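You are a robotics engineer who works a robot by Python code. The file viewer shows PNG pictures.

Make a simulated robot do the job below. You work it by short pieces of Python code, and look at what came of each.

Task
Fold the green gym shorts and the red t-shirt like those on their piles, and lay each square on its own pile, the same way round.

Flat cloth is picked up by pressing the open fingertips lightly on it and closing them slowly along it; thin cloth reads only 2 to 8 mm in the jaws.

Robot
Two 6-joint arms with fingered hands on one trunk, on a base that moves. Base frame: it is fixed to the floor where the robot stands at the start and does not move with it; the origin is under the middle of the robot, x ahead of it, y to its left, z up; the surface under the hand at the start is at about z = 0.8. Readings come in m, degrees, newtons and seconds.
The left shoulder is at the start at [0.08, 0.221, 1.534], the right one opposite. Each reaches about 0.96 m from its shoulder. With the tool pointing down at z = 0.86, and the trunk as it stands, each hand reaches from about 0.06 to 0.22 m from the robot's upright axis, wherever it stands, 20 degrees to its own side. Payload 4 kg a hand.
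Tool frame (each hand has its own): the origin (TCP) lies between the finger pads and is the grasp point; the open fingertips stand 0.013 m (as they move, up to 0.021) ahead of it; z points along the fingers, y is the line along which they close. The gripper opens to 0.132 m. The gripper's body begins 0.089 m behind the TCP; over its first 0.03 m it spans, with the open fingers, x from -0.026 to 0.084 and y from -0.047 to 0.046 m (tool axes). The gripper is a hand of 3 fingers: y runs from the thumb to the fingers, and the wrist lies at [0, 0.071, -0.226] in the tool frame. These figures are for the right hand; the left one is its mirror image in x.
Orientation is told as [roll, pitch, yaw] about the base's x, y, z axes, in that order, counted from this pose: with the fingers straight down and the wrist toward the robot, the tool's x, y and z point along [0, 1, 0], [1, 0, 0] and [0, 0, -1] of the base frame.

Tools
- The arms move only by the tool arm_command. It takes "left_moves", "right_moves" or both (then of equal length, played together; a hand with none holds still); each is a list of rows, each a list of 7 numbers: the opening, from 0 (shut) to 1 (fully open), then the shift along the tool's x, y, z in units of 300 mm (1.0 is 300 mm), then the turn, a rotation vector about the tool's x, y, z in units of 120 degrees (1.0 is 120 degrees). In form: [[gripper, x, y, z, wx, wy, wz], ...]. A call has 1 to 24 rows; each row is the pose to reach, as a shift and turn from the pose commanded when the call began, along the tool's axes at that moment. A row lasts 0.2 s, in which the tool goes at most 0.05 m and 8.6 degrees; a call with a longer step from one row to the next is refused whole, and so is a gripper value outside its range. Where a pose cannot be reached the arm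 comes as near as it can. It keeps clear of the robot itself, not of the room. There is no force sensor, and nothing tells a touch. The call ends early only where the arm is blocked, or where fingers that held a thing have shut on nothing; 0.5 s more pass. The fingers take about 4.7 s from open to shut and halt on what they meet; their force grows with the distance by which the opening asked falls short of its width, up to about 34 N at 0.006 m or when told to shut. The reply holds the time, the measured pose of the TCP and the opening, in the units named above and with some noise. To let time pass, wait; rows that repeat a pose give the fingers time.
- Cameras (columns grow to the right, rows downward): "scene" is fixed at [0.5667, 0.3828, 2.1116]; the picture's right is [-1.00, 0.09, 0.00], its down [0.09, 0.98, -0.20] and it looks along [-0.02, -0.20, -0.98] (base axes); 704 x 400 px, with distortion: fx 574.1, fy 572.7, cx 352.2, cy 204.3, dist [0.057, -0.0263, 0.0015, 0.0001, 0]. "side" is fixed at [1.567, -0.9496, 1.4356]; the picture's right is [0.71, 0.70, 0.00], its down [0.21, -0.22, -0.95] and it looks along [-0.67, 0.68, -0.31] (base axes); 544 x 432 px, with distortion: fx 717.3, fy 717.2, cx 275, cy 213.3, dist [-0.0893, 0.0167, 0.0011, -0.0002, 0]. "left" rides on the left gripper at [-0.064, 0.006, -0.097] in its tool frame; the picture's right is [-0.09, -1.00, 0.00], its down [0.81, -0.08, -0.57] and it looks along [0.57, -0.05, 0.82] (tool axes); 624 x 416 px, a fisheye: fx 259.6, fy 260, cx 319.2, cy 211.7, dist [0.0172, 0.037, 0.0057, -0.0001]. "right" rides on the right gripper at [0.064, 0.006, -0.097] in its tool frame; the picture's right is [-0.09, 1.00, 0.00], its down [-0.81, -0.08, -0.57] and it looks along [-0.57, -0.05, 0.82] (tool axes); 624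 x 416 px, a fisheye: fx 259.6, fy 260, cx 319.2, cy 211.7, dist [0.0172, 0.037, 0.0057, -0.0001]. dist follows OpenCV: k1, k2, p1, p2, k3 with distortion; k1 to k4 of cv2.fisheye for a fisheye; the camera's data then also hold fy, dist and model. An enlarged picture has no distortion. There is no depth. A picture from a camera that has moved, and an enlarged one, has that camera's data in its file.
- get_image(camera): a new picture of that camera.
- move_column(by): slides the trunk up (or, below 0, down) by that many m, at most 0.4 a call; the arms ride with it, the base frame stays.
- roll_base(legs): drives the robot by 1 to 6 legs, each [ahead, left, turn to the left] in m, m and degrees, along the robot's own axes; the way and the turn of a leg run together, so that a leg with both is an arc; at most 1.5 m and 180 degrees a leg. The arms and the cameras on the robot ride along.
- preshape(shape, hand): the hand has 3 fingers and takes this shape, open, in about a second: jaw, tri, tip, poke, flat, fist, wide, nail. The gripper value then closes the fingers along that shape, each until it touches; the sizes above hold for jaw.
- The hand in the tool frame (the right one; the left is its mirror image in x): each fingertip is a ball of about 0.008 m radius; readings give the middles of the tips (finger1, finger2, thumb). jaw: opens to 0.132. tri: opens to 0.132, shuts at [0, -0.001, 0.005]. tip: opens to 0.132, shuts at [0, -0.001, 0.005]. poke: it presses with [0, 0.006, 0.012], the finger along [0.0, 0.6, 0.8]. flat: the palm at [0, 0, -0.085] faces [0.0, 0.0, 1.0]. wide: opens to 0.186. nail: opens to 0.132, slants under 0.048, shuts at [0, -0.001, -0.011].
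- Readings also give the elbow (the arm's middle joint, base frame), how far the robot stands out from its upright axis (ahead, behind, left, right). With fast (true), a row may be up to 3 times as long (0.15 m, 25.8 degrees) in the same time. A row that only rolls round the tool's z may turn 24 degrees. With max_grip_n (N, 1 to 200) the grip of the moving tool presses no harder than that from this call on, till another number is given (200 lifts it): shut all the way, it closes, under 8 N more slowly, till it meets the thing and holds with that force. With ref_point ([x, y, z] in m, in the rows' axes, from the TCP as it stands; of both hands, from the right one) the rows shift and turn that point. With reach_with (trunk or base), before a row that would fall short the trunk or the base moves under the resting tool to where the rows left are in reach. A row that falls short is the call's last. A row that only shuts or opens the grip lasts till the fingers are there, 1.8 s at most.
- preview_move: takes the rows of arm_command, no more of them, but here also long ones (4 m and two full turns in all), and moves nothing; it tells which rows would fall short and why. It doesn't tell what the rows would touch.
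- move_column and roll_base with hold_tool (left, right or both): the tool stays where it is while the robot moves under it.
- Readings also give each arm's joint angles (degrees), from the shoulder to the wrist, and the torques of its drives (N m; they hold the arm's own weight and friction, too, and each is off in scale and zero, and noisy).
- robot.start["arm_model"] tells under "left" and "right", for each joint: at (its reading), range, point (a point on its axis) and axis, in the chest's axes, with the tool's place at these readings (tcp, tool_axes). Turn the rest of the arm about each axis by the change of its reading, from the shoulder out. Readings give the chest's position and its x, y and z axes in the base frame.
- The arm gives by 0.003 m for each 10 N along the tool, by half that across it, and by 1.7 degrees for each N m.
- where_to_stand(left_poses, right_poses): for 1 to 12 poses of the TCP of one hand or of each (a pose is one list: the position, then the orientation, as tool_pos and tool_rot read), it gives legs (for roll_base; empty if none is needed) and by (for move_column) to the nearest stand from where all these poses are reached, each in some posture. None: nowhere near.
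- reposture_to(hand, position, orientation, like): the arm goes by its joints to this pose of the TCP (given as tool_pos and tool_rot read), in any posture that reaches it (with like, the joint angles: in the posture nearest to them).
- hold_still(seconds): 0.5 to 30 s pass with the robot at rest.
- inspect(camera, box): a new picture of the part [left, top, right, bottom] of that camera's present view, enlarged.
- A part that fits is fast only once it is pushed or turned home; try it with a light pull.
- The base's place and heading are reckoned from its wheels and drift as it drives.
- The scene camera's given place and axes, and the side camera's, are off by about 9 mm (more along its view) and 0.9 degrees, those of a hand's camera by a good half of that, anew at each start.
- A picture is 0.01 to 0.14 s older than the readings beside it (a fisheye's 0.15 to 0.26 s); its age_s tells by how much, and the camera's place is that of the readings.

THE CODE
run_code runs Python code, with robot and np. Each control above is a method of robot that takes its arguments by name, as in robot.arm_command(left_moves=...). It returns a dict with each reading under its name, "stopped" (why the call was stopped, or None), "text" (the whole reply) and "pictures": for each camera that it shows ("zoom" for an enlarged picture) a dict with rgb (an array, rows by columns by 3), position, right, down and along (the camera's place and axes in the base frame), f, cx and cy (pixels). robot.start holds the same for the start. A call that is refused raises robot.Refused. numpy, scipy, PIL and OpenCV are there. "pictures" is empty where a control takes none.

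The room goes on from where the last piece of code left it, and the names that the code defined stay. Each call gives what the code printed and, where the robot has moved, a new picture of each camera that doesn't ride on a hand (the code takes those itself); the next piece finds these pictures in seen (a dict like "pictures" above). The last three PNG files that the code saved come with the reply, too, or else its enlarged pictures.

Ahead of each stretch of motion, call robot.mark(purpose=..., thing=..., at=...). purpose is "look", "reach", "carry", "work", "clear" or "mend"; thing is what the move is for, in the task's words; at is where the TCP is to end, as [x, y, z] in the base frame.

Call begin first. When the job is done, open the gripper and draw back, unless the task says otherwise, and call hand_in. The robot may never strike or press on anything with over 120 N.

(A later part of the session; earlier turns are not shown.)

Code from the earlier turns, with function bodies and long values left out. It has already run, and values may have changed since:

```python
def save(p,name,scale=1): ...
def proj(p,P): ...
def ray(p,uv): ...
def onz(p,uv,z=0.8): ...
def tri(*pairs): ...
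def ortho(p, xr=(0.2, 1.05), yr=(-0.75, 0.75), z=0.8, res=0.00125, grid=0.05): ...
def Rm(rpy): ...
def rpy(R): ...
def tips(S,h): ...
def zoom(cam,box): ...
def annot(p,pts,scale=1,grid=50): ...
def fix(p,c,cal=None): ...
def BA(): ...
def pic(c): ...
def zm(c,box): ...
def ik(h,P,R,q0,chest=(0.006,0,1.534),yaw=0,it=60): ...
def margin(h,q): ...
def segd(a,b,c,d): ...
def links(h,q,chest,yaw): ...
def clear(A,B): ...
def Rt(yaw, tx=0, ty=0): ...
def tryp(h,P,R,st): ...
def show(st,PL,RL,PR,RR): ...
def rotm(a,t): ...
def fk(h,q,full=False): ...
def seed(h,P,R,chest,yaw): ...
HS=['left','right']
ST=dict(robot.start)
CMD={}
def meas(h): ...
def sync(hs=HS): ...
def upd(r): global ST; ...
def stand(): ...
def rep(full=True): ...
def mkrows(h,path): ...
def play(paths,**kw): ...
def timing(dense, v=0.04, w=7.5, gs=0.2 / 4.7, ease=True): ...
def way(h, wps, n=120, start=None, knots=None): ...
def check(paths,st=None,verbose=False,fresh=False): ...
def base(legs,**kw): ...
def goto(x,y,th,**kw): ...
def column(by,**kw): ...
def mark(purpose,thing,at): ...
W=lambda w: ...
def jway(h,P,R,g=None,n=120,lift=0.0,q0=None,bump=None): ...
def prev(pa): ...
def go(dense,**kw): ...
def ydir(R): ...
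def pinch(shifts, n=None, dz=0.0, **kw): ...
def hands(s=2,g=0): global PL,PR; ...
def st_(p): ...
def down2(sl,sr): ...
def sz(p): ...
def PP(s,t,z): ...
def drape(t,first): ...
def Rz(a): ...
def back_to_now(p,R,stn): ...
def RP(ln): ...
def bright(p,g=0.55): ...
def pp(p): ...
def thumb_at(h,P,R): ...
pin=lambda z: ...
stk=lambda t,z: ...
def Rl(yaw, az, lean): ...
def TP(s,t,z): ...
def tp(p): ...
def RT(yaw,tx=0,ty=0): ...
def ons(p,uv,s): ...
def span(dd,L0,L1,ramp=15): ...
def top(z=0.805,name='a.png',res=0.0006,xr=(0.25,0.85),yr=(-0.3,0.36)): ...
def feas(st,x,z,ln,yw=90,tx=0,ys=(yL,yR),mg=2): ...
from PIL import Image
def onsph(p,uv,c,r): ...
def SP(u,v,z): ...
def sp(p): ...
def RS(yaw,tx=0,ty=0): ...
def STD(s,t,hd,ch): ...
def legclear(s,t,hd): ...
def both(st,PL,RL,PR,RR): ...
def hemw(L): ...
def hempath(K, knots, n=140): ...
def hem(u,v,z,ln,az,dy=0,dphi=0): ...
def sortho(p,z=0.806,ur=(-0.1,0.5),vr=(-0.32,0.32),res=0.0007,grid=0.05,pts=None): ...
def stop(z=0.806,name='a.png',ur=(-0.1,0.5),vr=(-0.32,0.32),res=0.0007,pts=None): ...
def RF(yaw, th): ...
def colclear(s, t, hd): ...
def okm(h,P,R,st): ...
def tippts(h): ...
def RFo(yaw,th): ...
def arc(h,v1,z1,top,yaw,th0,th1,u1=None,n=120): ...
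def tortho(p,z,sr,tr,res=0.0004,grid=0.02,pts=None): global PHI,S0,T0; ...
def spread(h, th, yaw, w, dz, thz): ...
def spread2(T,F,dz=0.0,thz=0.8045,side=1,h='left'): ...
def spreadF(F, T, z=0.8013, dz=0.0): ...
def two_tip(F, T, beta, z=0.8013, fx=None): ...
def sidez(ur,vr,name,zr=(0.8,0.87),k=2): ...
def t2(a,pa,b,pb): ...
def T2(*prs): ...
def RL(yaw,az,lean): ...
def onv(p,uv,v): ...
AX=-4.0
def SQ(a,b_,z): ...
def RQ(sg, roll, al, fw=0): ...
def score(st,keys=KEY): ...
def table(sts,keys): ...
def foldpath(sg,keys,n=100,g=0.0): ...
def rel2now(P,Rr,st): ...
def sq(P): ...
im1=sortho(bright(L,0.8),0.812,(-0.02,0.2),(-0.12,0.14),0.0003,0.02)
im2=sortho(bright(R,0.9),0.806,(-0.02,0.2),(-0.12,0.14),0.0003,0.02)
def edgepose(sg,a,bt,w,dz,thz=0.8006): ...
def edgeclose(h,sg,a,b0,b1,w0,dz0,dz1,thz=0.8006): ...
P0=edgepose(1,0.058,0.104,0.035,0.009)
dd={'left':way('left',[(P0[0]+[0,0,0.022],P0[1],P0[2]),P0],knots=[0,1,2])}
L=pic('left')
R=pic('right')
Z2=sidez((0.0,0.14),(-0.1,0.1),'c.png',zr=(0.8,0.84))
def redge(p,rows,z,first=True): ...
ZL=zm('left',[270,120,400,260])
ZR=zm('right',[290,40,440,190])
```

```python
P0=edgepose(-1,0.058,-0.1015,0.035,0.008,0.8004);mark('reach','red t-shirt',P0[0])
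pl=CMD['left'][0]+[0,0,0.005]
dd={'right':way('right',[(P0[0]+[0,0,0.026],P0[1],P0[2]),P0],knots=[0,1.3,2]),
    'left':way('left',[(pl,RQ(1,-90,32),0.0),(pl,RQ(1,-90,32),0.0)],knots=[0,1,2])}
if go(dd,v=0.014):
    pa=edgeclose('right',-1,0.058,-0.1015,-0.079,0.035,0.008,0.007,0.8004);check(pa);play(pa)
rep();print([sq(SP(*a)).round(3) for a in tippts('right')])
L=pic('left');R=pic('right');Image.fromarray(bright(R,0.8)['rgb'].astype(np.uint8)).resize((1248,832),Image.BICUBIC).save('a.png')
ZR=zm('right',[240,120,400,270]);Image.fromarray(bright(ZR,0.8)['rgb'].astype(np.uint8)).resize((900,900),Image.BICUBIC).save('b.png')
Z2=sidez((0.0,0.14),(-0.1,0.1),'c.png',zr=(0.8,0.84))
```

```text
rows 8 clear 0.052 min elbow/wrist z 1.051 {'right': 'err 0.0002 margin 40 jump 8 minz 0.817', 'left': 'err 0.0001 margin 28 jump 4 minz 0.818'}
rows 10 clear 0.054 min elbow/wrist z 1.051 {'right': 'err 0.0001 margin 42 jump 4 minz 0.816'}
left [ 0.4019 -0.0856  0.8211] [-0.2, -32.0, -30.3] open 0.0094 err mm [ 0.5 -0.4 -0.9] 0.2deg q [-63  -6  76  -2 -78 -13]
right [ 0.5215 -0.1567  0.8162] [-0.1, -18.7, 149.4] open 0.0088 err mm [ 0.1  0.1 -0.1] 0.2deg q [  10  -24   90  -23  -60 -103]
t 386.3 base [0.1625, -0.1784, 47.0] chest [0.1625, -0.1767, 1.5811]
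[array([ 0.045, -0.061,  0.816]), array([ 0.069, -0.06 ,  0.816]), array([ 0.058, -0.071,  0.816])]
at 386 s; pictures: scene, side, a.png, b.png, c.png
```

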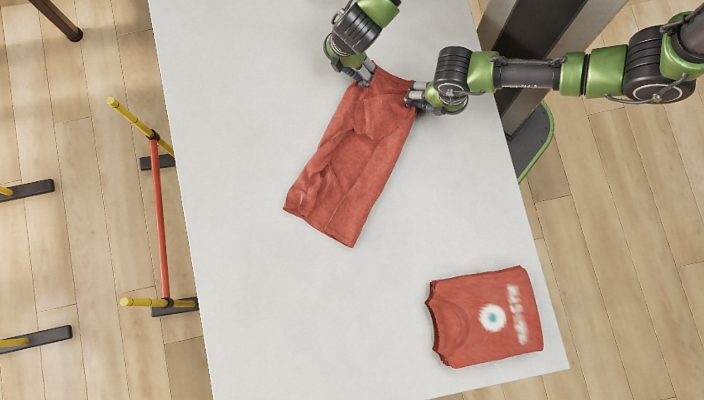

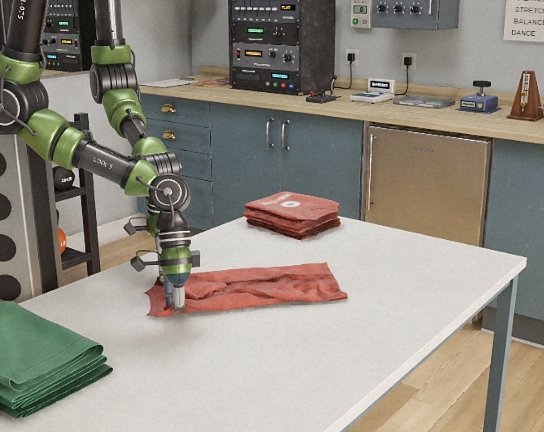

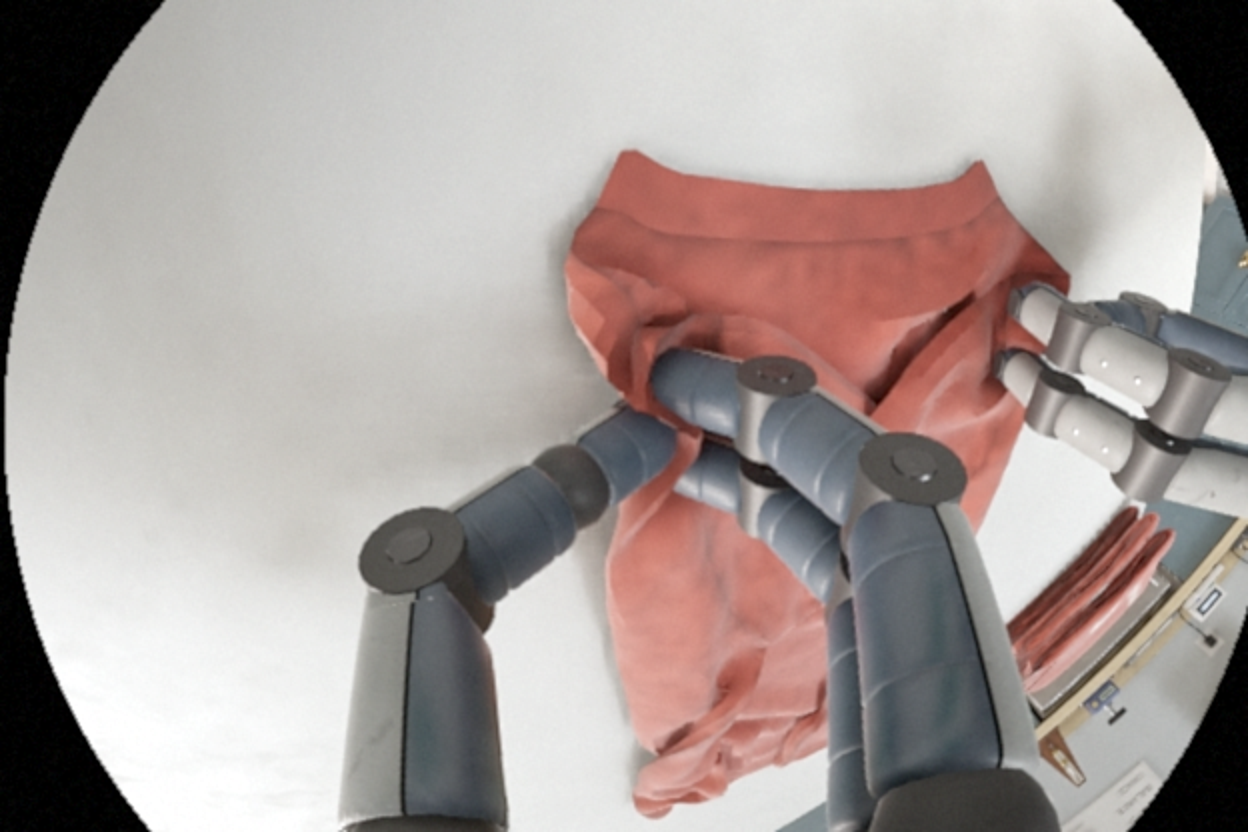

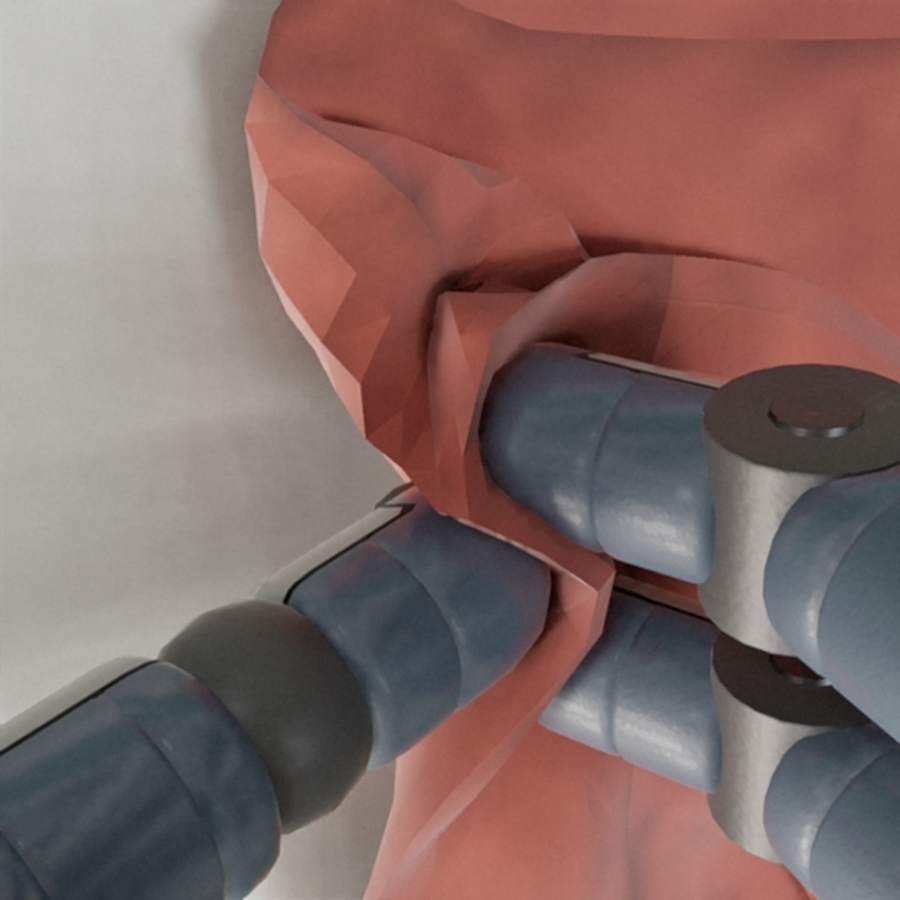

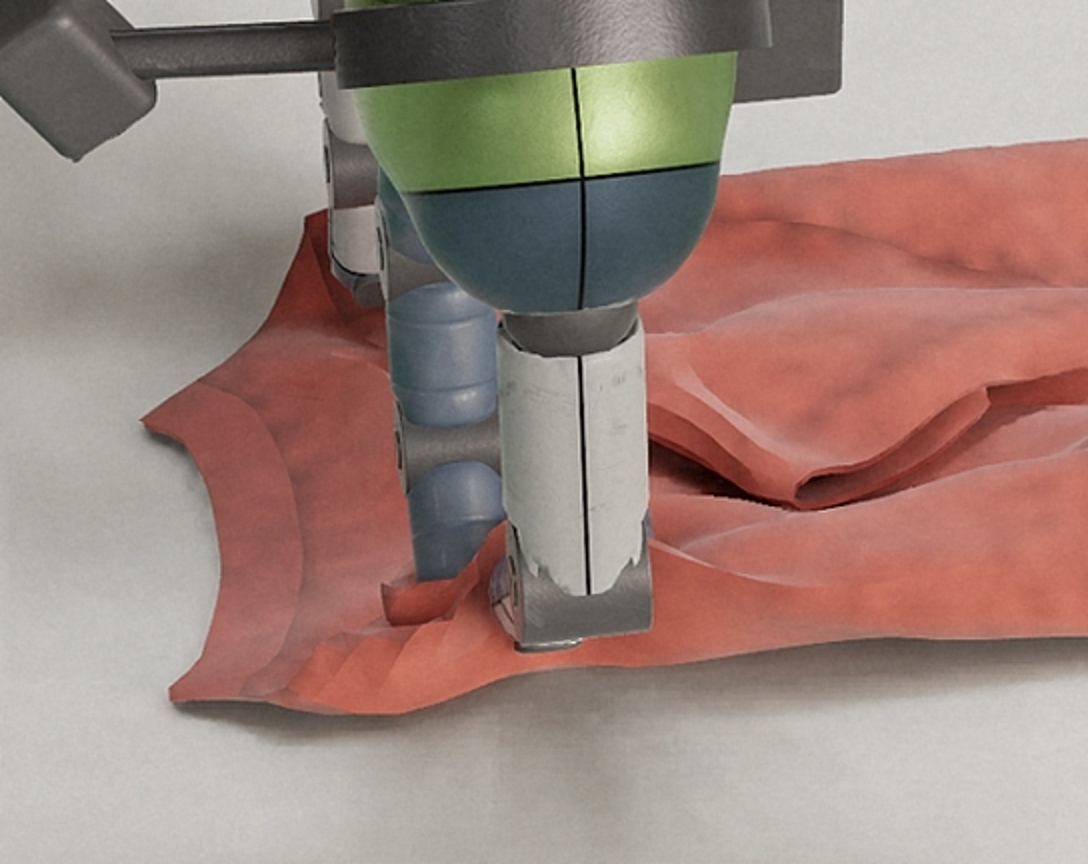

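```python
l0=sq(CMD['left'][0]);r0=sq(CMD['right'][0]);print(l0,r0)
KL=[(*l0,-90,32,0),(0.07,0.072,0.868,-80,32,6),(0.125,0.071,0.92,-45,28,14),(0.22,0.069,0.95,3,24,20),(0.31,0.068,0.935,48,22,20),(0.36,0.068,0.905,72,22,16)]
KR=[(*r0,-90,18.7,0),(0.07,-0.068,0.868,-80,26,6),(0.125,-0.069,0.92,-45,22,14),(0.22,-0.071,0.95,3,13,25),(0.31,-0.073,0.935,48,12,24),(0.36,-0.075,0.905,72,14,20)]
mark('work','red t-shirt',SQ(0.36,0,0.905))
dd={'left':foldpath(1,KL),'right':foldpath(-1,KR)}
print(go(dd,v=0.025,w=7))
rep()
Z=stop(0.83,'a.png',ur=(0.1,0.55),vr=(-0.2,0.18),res=0.0006)
Z2=sidez((0.18,0.48),(-0.12,0.12),'b.png',zr=(0.8,0.95))
L=pic('left');R=pic('right');Image.fromarray(np.hstack([L['rgb'],R['rgb']])).save('c.png')
```

```text
[0.05817285 0.07123145 0.822     ] [ 0.05789336 -0.06812752  0.816     ]
rows 26 clear 0.070 min elbow/wrist z 1.061 {'left': 'err 0.0002 margin 20 jump 5 minz 0.832', 'right': 'err 0.0000 margin 2 jump 7 minz 0.828'}
True
left [0.5584 0.1729 0.9045] [-23.0, 14.9, 125.2] open 0.0086 err mm [ 0.9  0.1 -0.5] 0.3deg q [-19   7  68  63 -58  64]
right [0.6806 0.1    0.9039] [23.6, 6.5, -8.7] open 0.0084 err mm [-0.1 -0.2 -1.1] 0.2deg q [ 12  17  57  46 -97  32]
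t 392.9 base [0.1625, -0.1784, 47.0] chest [0.1644, -0.1749, 1.5811]
at 393 s; pictures: scene, side, a.png, b.png, c.png
```

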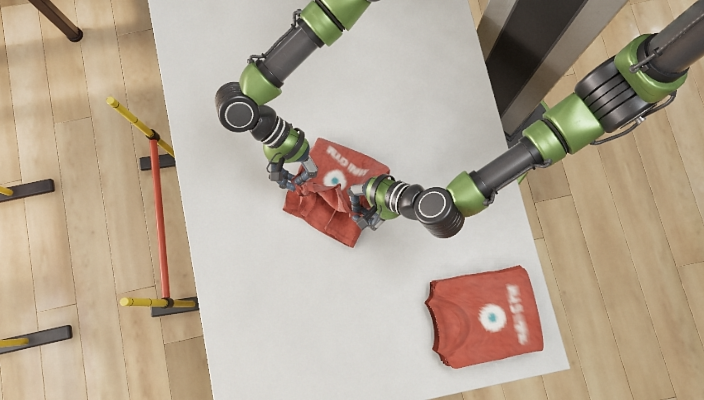

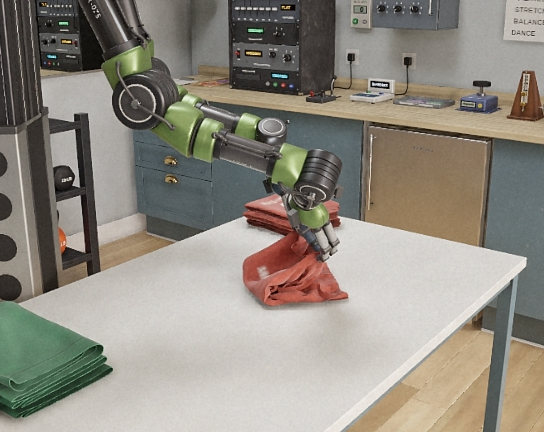

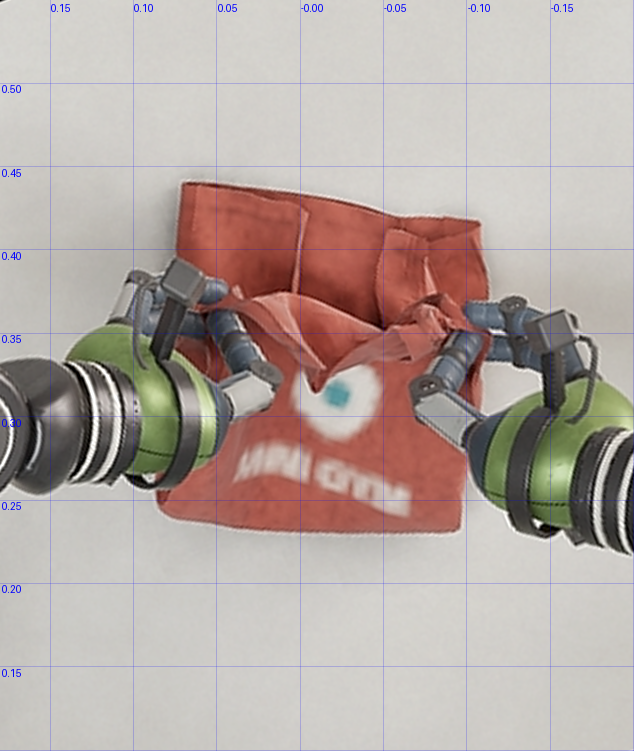

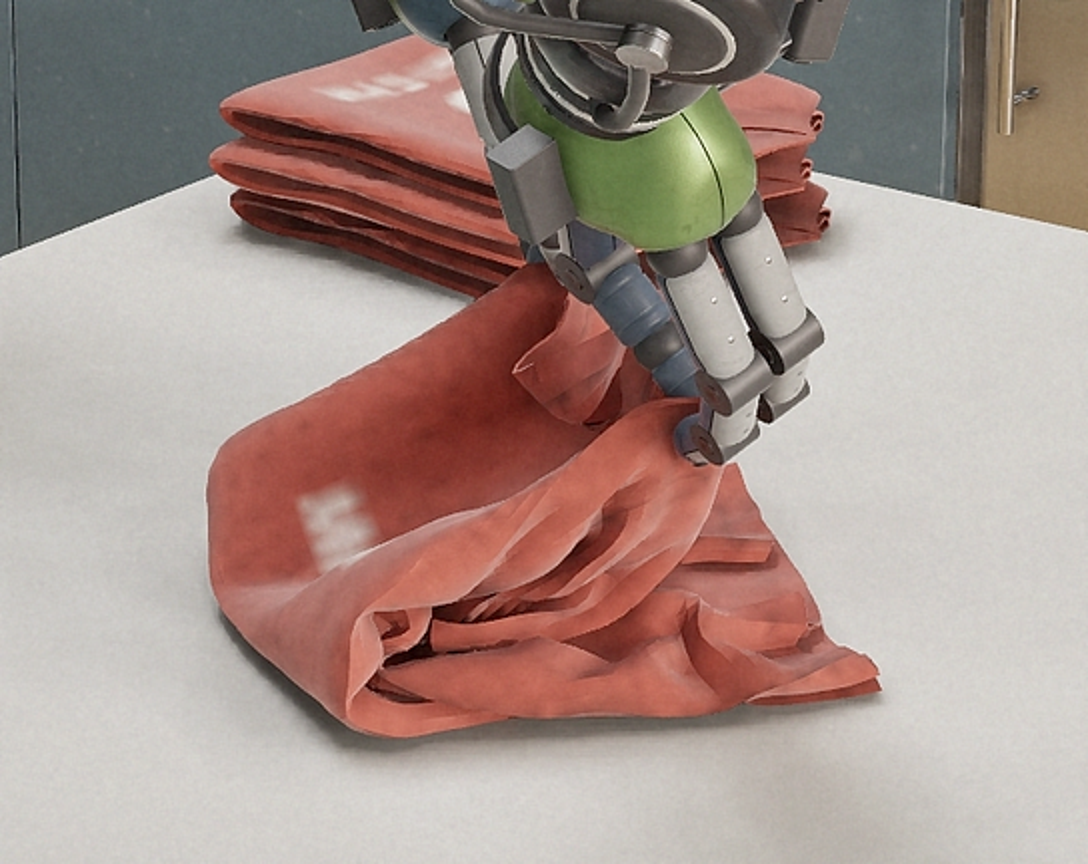

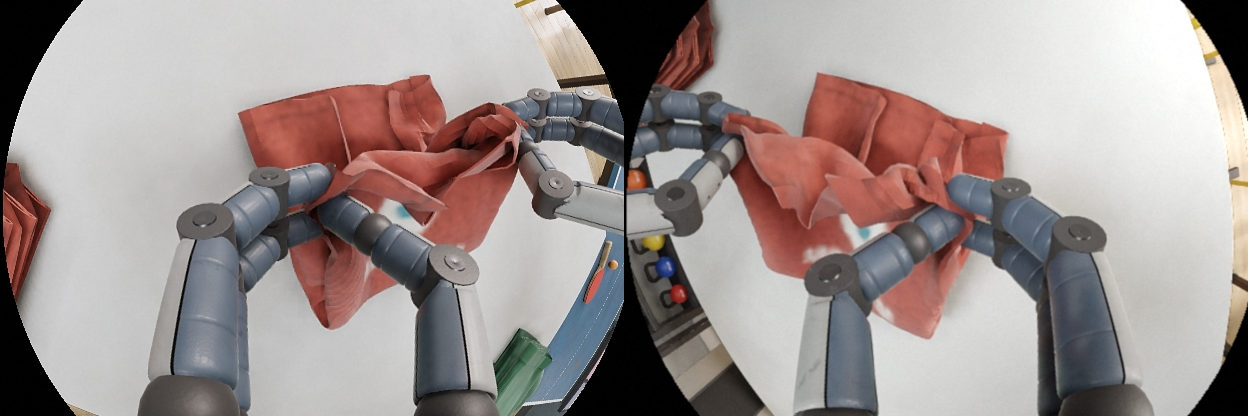

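```python
ZL=zm('left',[280,70,560,290]);Image.fromarray(bright(ZL,0.8)['rgb'].astype(np.uint8)).resize((1000,1000),Image.BICUBIC).save('a.png')
ZR=zm('right',[80,80,380,300]);Image.fromarray(bright(ZR,0.8)['rgb'].astype(np.uint8)).resize((1000,1000),Image.BICUBIC).save('b.png')
Zs=zm('scene',[265,130,405,250]);Image.fromarray(bright(Zs,0.8)['rgb'].astype(np.uint8)).resize((1056,600),Image.BICUBIC).save('c.png');print(Zs['rgb'].shape)
for nm,a,b_ in [('collar B',(443,207),(811-624,228)),('collar A',(495,146),(905-624,166))]:
    X,e=tri((L,np.array(a)),(R,np.array(b_)));print(nm,sq(X).round(3),e)
```

```text
(397, 704, 3)
collar B [ 0.328 -0.002  0.898] [0.0025, 0.0025]
collar A [ 0.366 -0.048  0.907] [0.0094, 0.0094]
at 393 s; pictures: a.png, b.png, c.png
```

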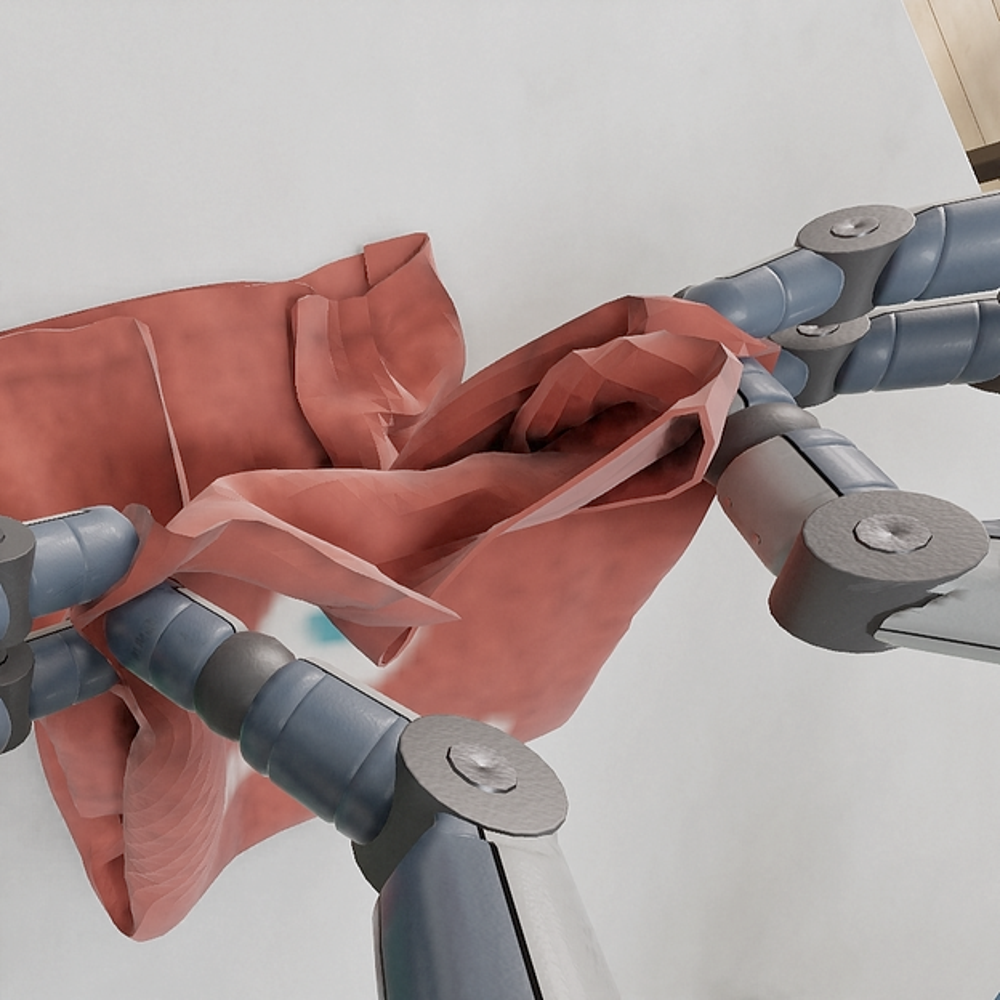

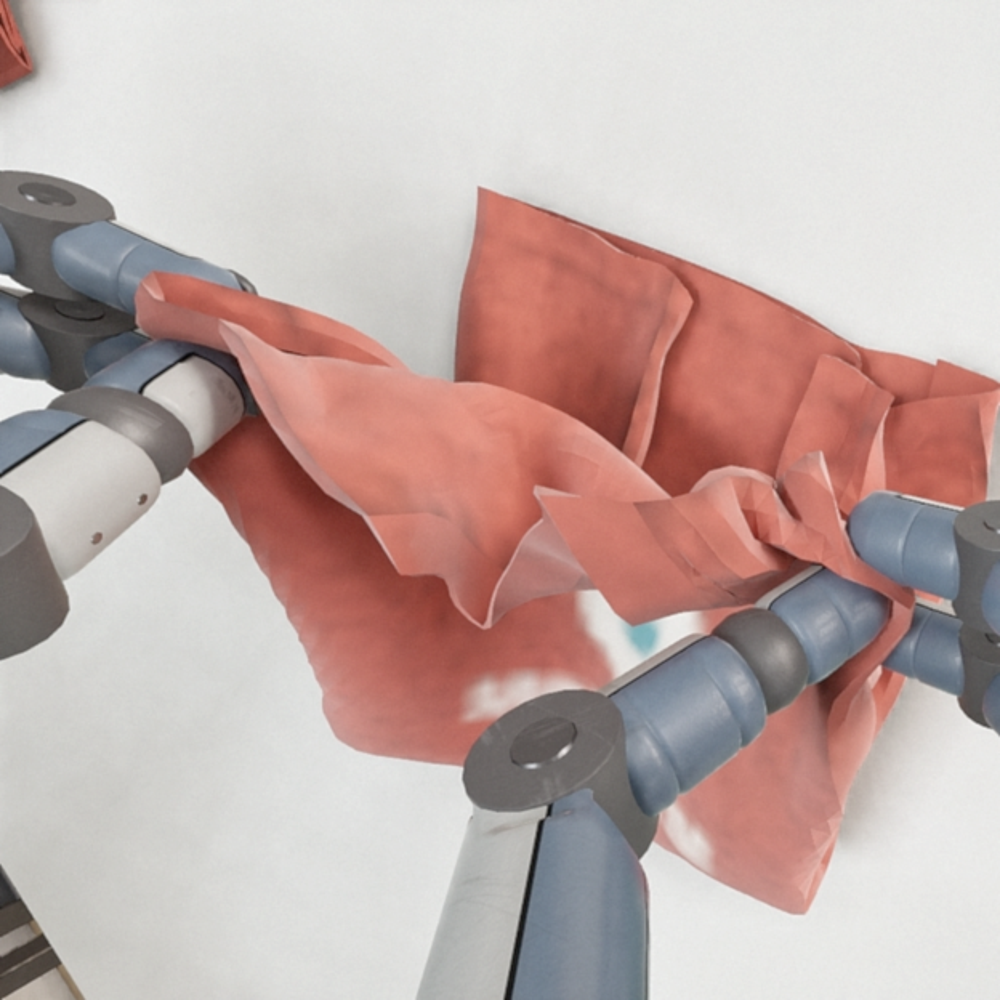

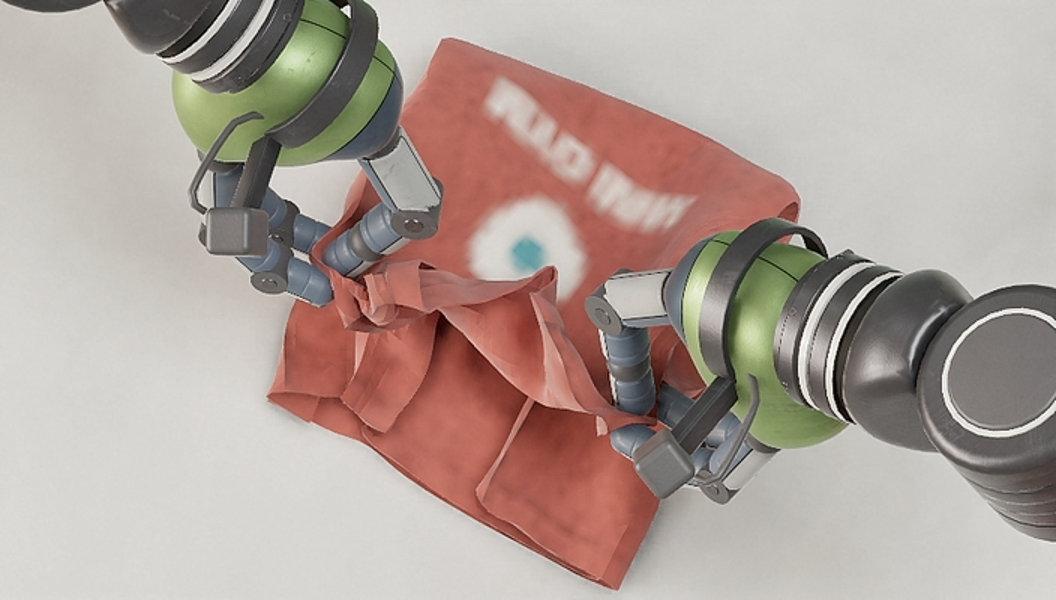

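```python
st=stand()
for ch in (1.58,1.52,1.48,1.44,1.40):
    s_=(st[0],st[1],st[2],ch);o=[]
    for a,z,ro,al,fw in [(0.36,0.905,72,14,20),(0.375,0.895,90,18,12),(0.39,0.875,105,20,5),(0.403,0.845,110,20,0),(0.403,0.845,90,20,10),(0.403,0.845,120,15,5),(0.403,0.835,90,5,5)]:
        o.append('%3d %3d'%(okm('left',SQ(a,0.08,z),RQ(1,ro,al,fw),s_)[0],okm('right',SQ(a,-0.087,z),RQ(-1,ro,al,fw),s_)[0]))
    print(ch,' | '.join(o))
```

```text
1.58  57  17 |  49  20 |  39  -1 |  19  -1 |  21  -1 |  29  -1 |  14  -1
1.52  53   9 |  60  14 |  55  24 |  43  -1 |  44  -1 |  49  27 |  40  20
1.48  48   4 |  55  10 |  59  19 |  54  23 |  55  18 |  40  34 |  51  23
1.44  43   0 |  51   6 |  52  15 |  50  21 |  54  13 |  34  29 |  50  17
1.4  38  -1 |  47   3 |  47  12 |  43  17 |  50   8 |  29  25 |  45  12
at 393 s; pictures: none, as the robot has not moved
```

```python
mark('work','red t-shirt',SQ(0.378,0,0.893))
dd={'left':foldpath(1,[KL[-1],(0.378,0.079,0.893,95,24,8)]),'right':foldpath(-1,[KR[-1],(0.378,-0.086,0.893,95,18,10)])}
if go(dd,v=0.01,w=6):
    keep={h:CMD[h] for h in HS}
    r=column(-0.10,hold_tool='both');print(r.get('stopped'),[((CMD[h][0]-keep[h][0])*1000).round(1) for h in HS])
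rep()
Z=stop(0.86,'a.png',ur=(0.15,0.5),vr=(-0.2,0.16),res=0.0005)
Z2=sidez((0.18,0.48),(-0.12,0.12),'b.png',zr=(0.8,0.95))
L=pic('left');R=pic('right');Image.fromarray(np.hstack([L['rgb'],R['rgb']])).resize((1872,624),Image.BICUBIC).save('c.png')
```

```text
rows 7 clear 0.075 min elbow/wrist z 1.068 {'left': 'err 0.0002 margin 57 jump 3 minz 0.893', 'right': 'err 0.0001 margin 19 jump 4 minz 0.893'}
None [array([ 0.1, -0.3,  0.2]), array([ 0. , -0.3,  0.3])]
left [0.5573 0.1936 0.8932] [-6.4, 24.5, 151.5] open 0.0086 err mm [0. 0. 0.] 0.0deg q [-16   5  85  60 -58 100]
right [0.6994 0.1099 0.8933] [9.0, 18.3, -32.3] open 0.0082 err mm [0. 0. 0.] 0.0deg q [  13   19   67   57 -102   68]
t 397.3 base [0.1625, -0.1784, 47.0] chest [0.1645, -0.1747, 1.4825]
at 398 s; pictures: scene, side, a.png, b.png, c.png
```

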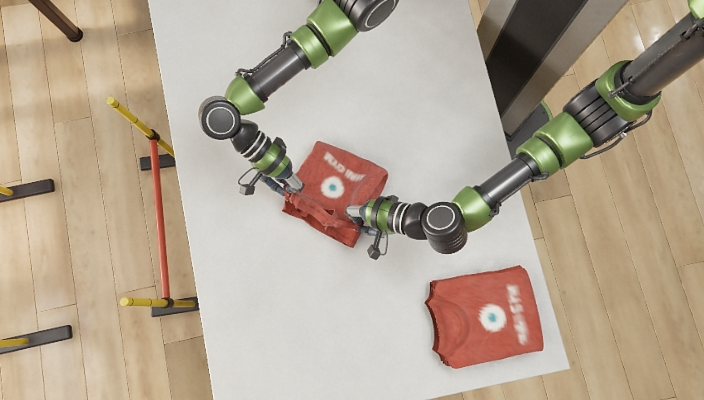

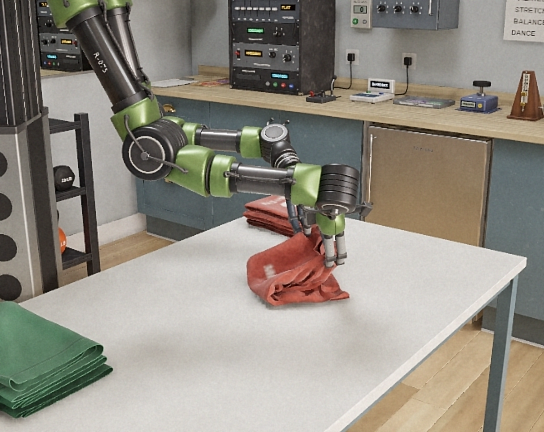

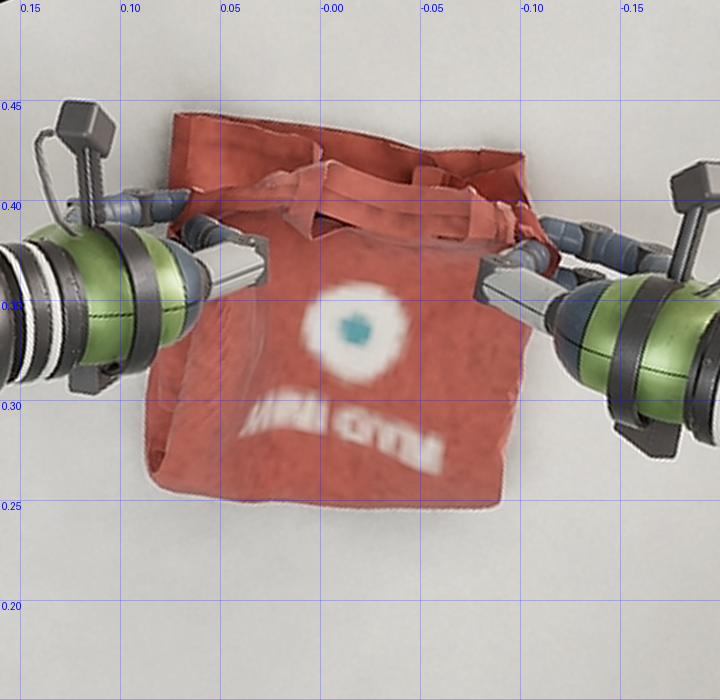

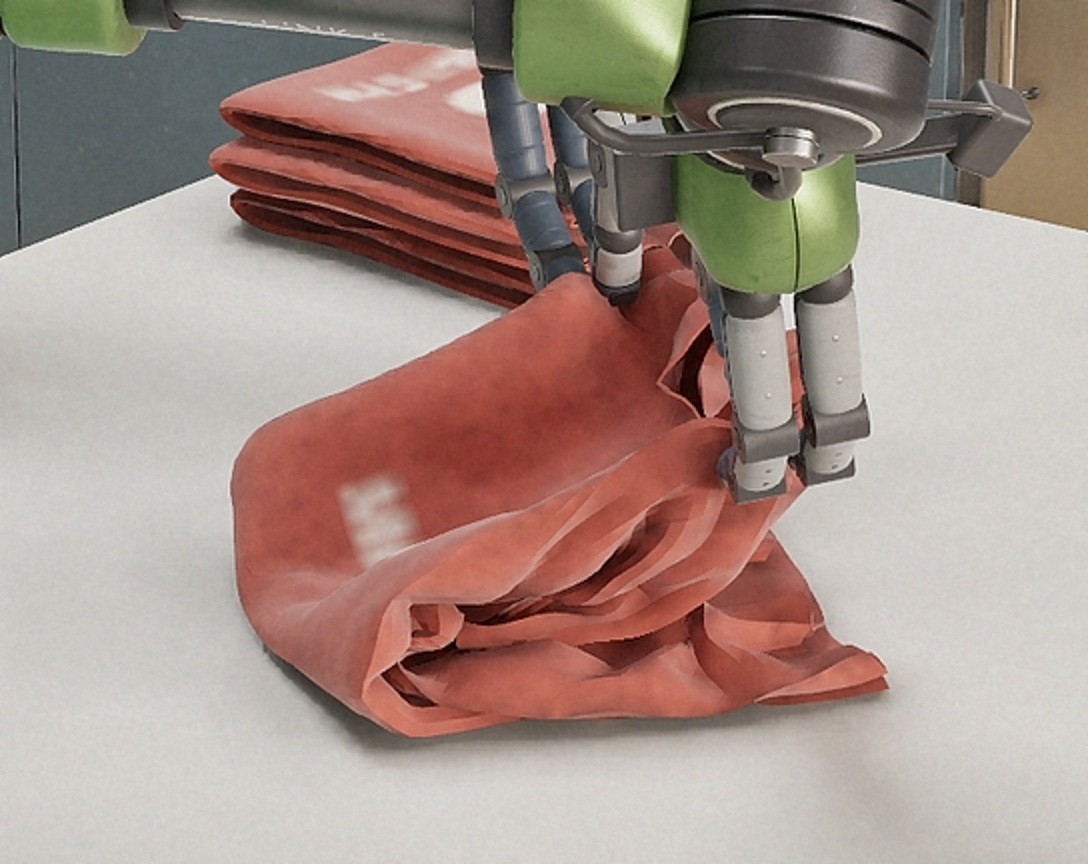

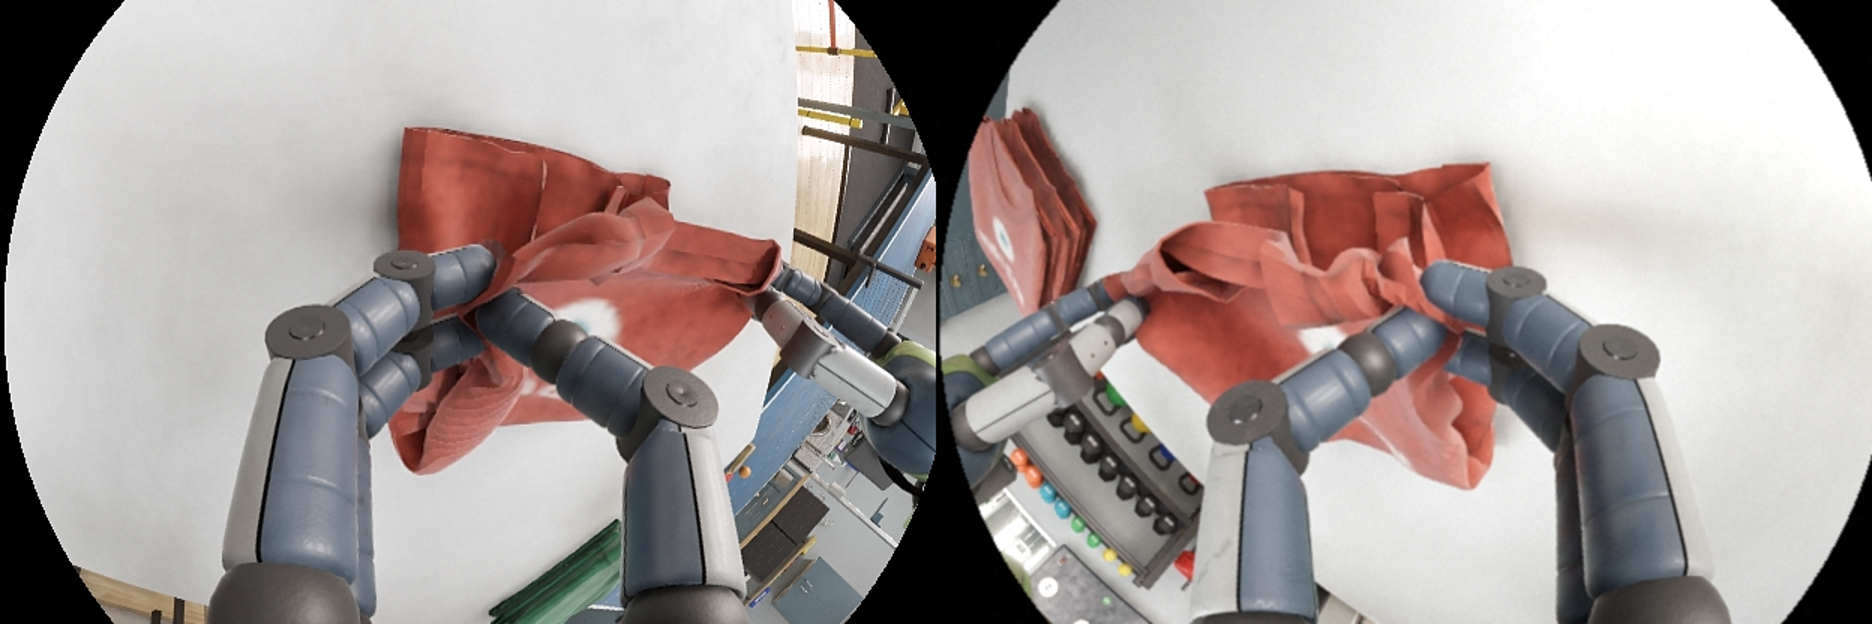

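```python
mark('work','red t-shirt',SQ(0.4,0,0.85))
dd={'left':foldpath(1,[(0.378,0.079,0.893,95,24,8),(0.392,0.084,0.875,108,28,2),(0.401,0.085,0.85,112,30,0)]),
    'right':foldpath(-1,[(0.378,-0.086,0.893,95,18,10),(0.392,-0.092,0.875,108,22,4),(0.401,-0.094,0.85,114,23,0)])}
print(go(dd,v=0.009,w=5))
rep()
Z=stop(0.83,'a.png',ur=(0.15,0.5),vr=(-0.2,0.16),res=0.0005)
Z2=sidez((0.18,0.48),(-0.12,0.12),'b.png',zr=(0.8,0.9))
L=pic('left');R=pic('right');Image.fromarray(np.hstack([L['rgb'],R['rgb']])).resize((1872,624),Image.BICUBIC).save('c.png')
```

```text
rows 8 clear 0.097 min elbow/wrist z 1.013 {'left': 'err 0.0002 margin 58 jump 3 minz 0.850', 'right': 'err 0.0002 margin 14 jump 5 minz 0.850'}
True
left [0.5641 0.2172 0.8501] [11.7, 27.7, 174.4] open 0.0086 err mm [0.4 0.4 0.1] 0.5deg q [-12   9  70  71 -49 104]
right [0.7181 0.1261 0.8497] [-9.8, 21.0, -56.3] open 0.0082 err mm [ 0.2  0.2 -0.3] 0.1deg q [ 14  32  39  60 -88  79]
t 399.5 base [0.1625, -0.1784, 47.0] chest [0.1649, -0.1743, 1.4827]
at 400 s; pictures: scene, side, a.png, b.png, c.png
```

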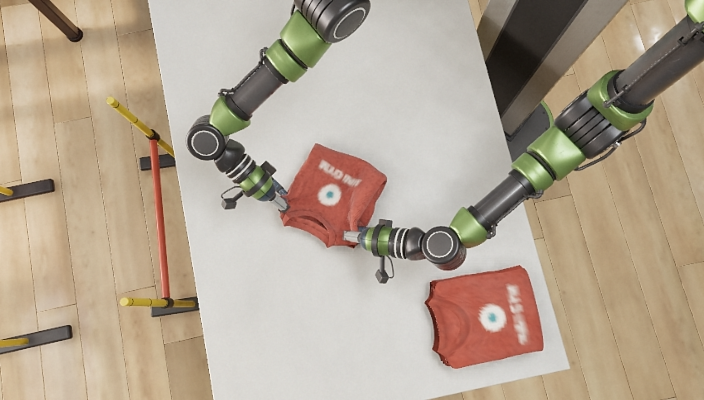

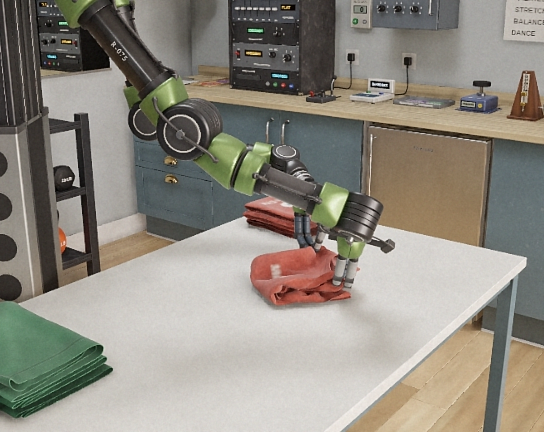

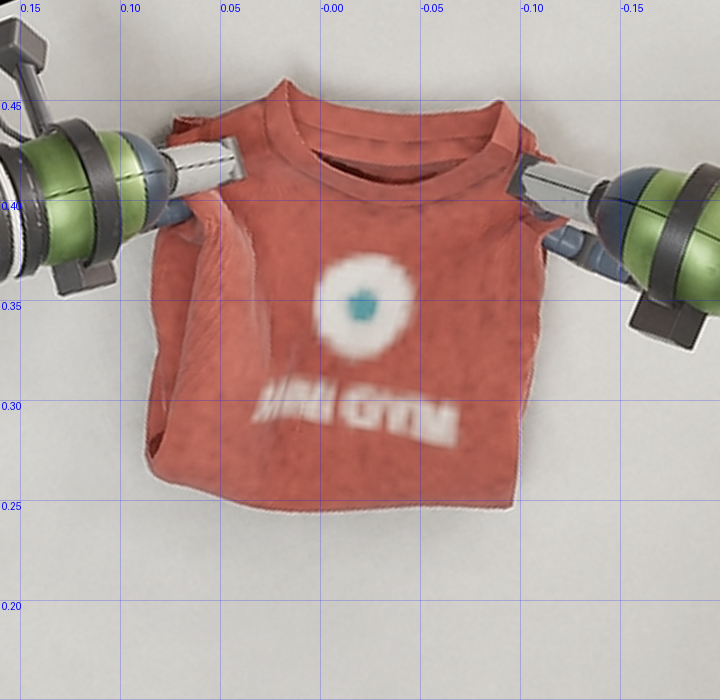

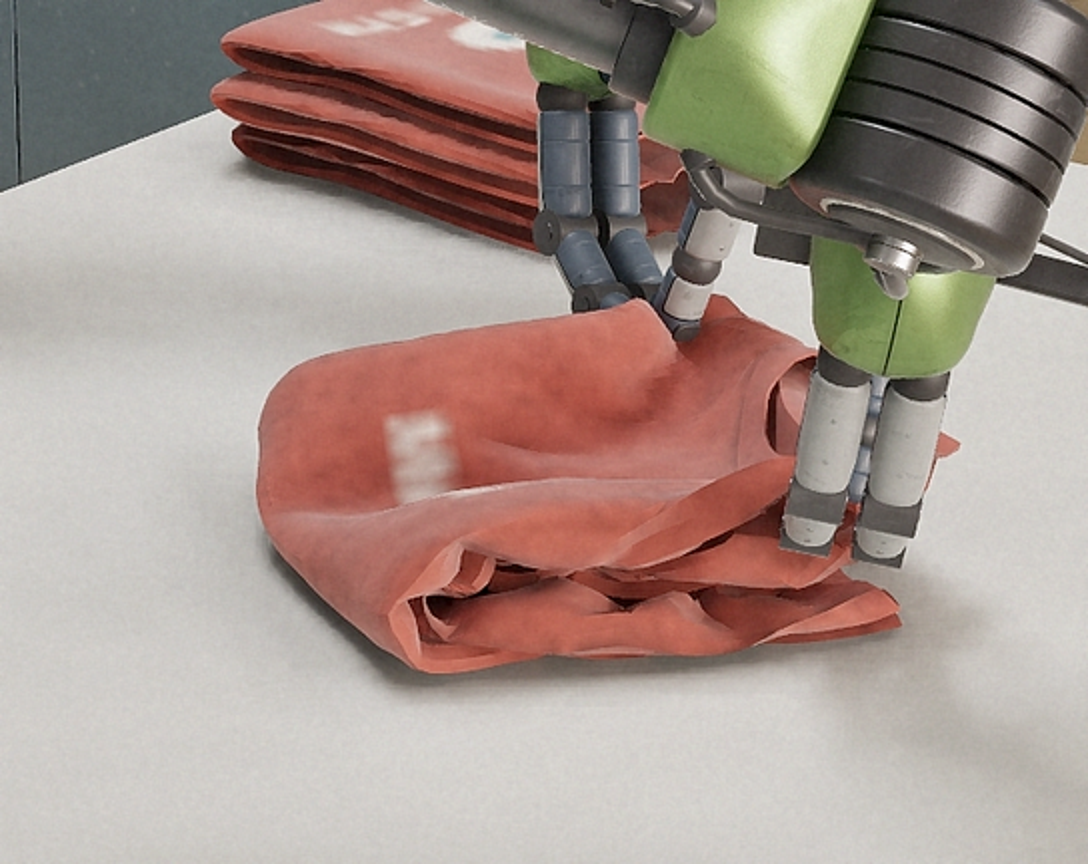

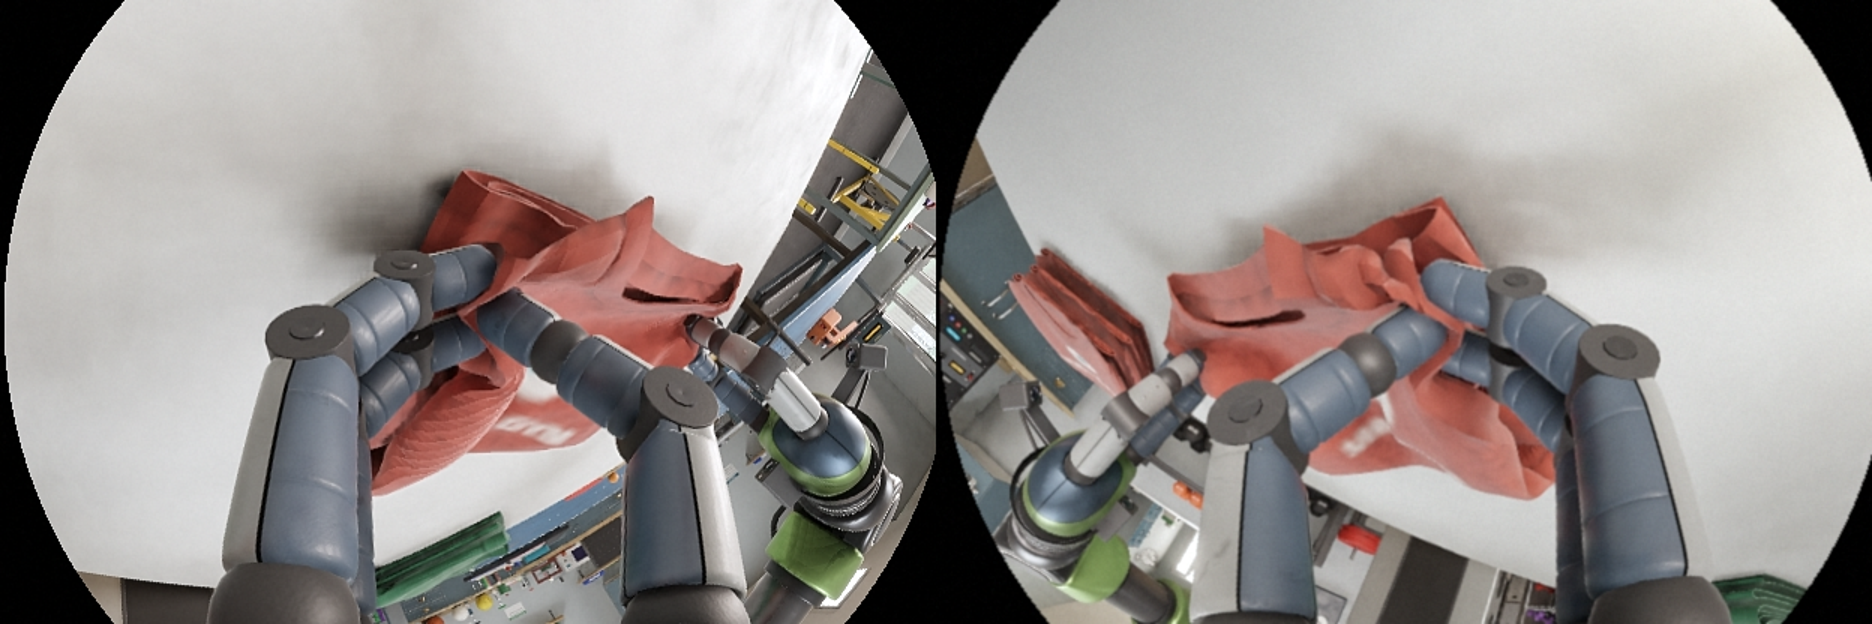

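```python
mark('work','red t-shirt',SQ(0.4,0,0.838))
dd={'left':foldpath(1,[(0.401,0.085,0.85,112,30,0),(0.402,0.088,0.84,88,45,0)]),
    'right':foldpath(-1,[(0.401,-0.094,0.85,114,23,0),(0.399,-0.093,0.838,102,24,5)])}
print(go(dd,v=0.009,w=5))
rep()
Z=stop(0.83,'a.png',ur=(0.15,0.5),vr=(-0.2,0.16),res=0.0005)
Z2=sidez((0.18,0.48),(-0.12,0.12),'b.png',zr=(0.8,0.9))
L=pic('left');R=pic('right');Image.fromarray(np.hstack([L['rgb'],R['rgb']])).resize((1872,624),Image.BICUBIC).save('c.png')
```

```text
rows 8 clear 0.109 min elbow/wrist z 0.950 {'left': 'err 0.0000 margin 42 jump 7 minz 0.840', 'right': 'err 0.0001 margin 23 jump 3 minz 0.838'}
True
left [0.5622 0.2198 0.8395] [-2.1, 44.9, 146.6] open 0.0086 err mm [ 0.6  0.6 -0.5] 0.1deg q [ -5  17  47  93 -73  63]
right [0.7166 0.1251 0.8372] [-0.2, 25.0, -42.0] open 0.008 err mm [ 0.6  0.4 -0.8] 0.7deg q [ 15  35  29  61 -92  60]
t 402.2 base [0.1625, -0.1784, 47.0] chest [0.165, -0.1742, 1.4815]
at 402 s; pictures: scene, side, a.png, b.png, c.png
```

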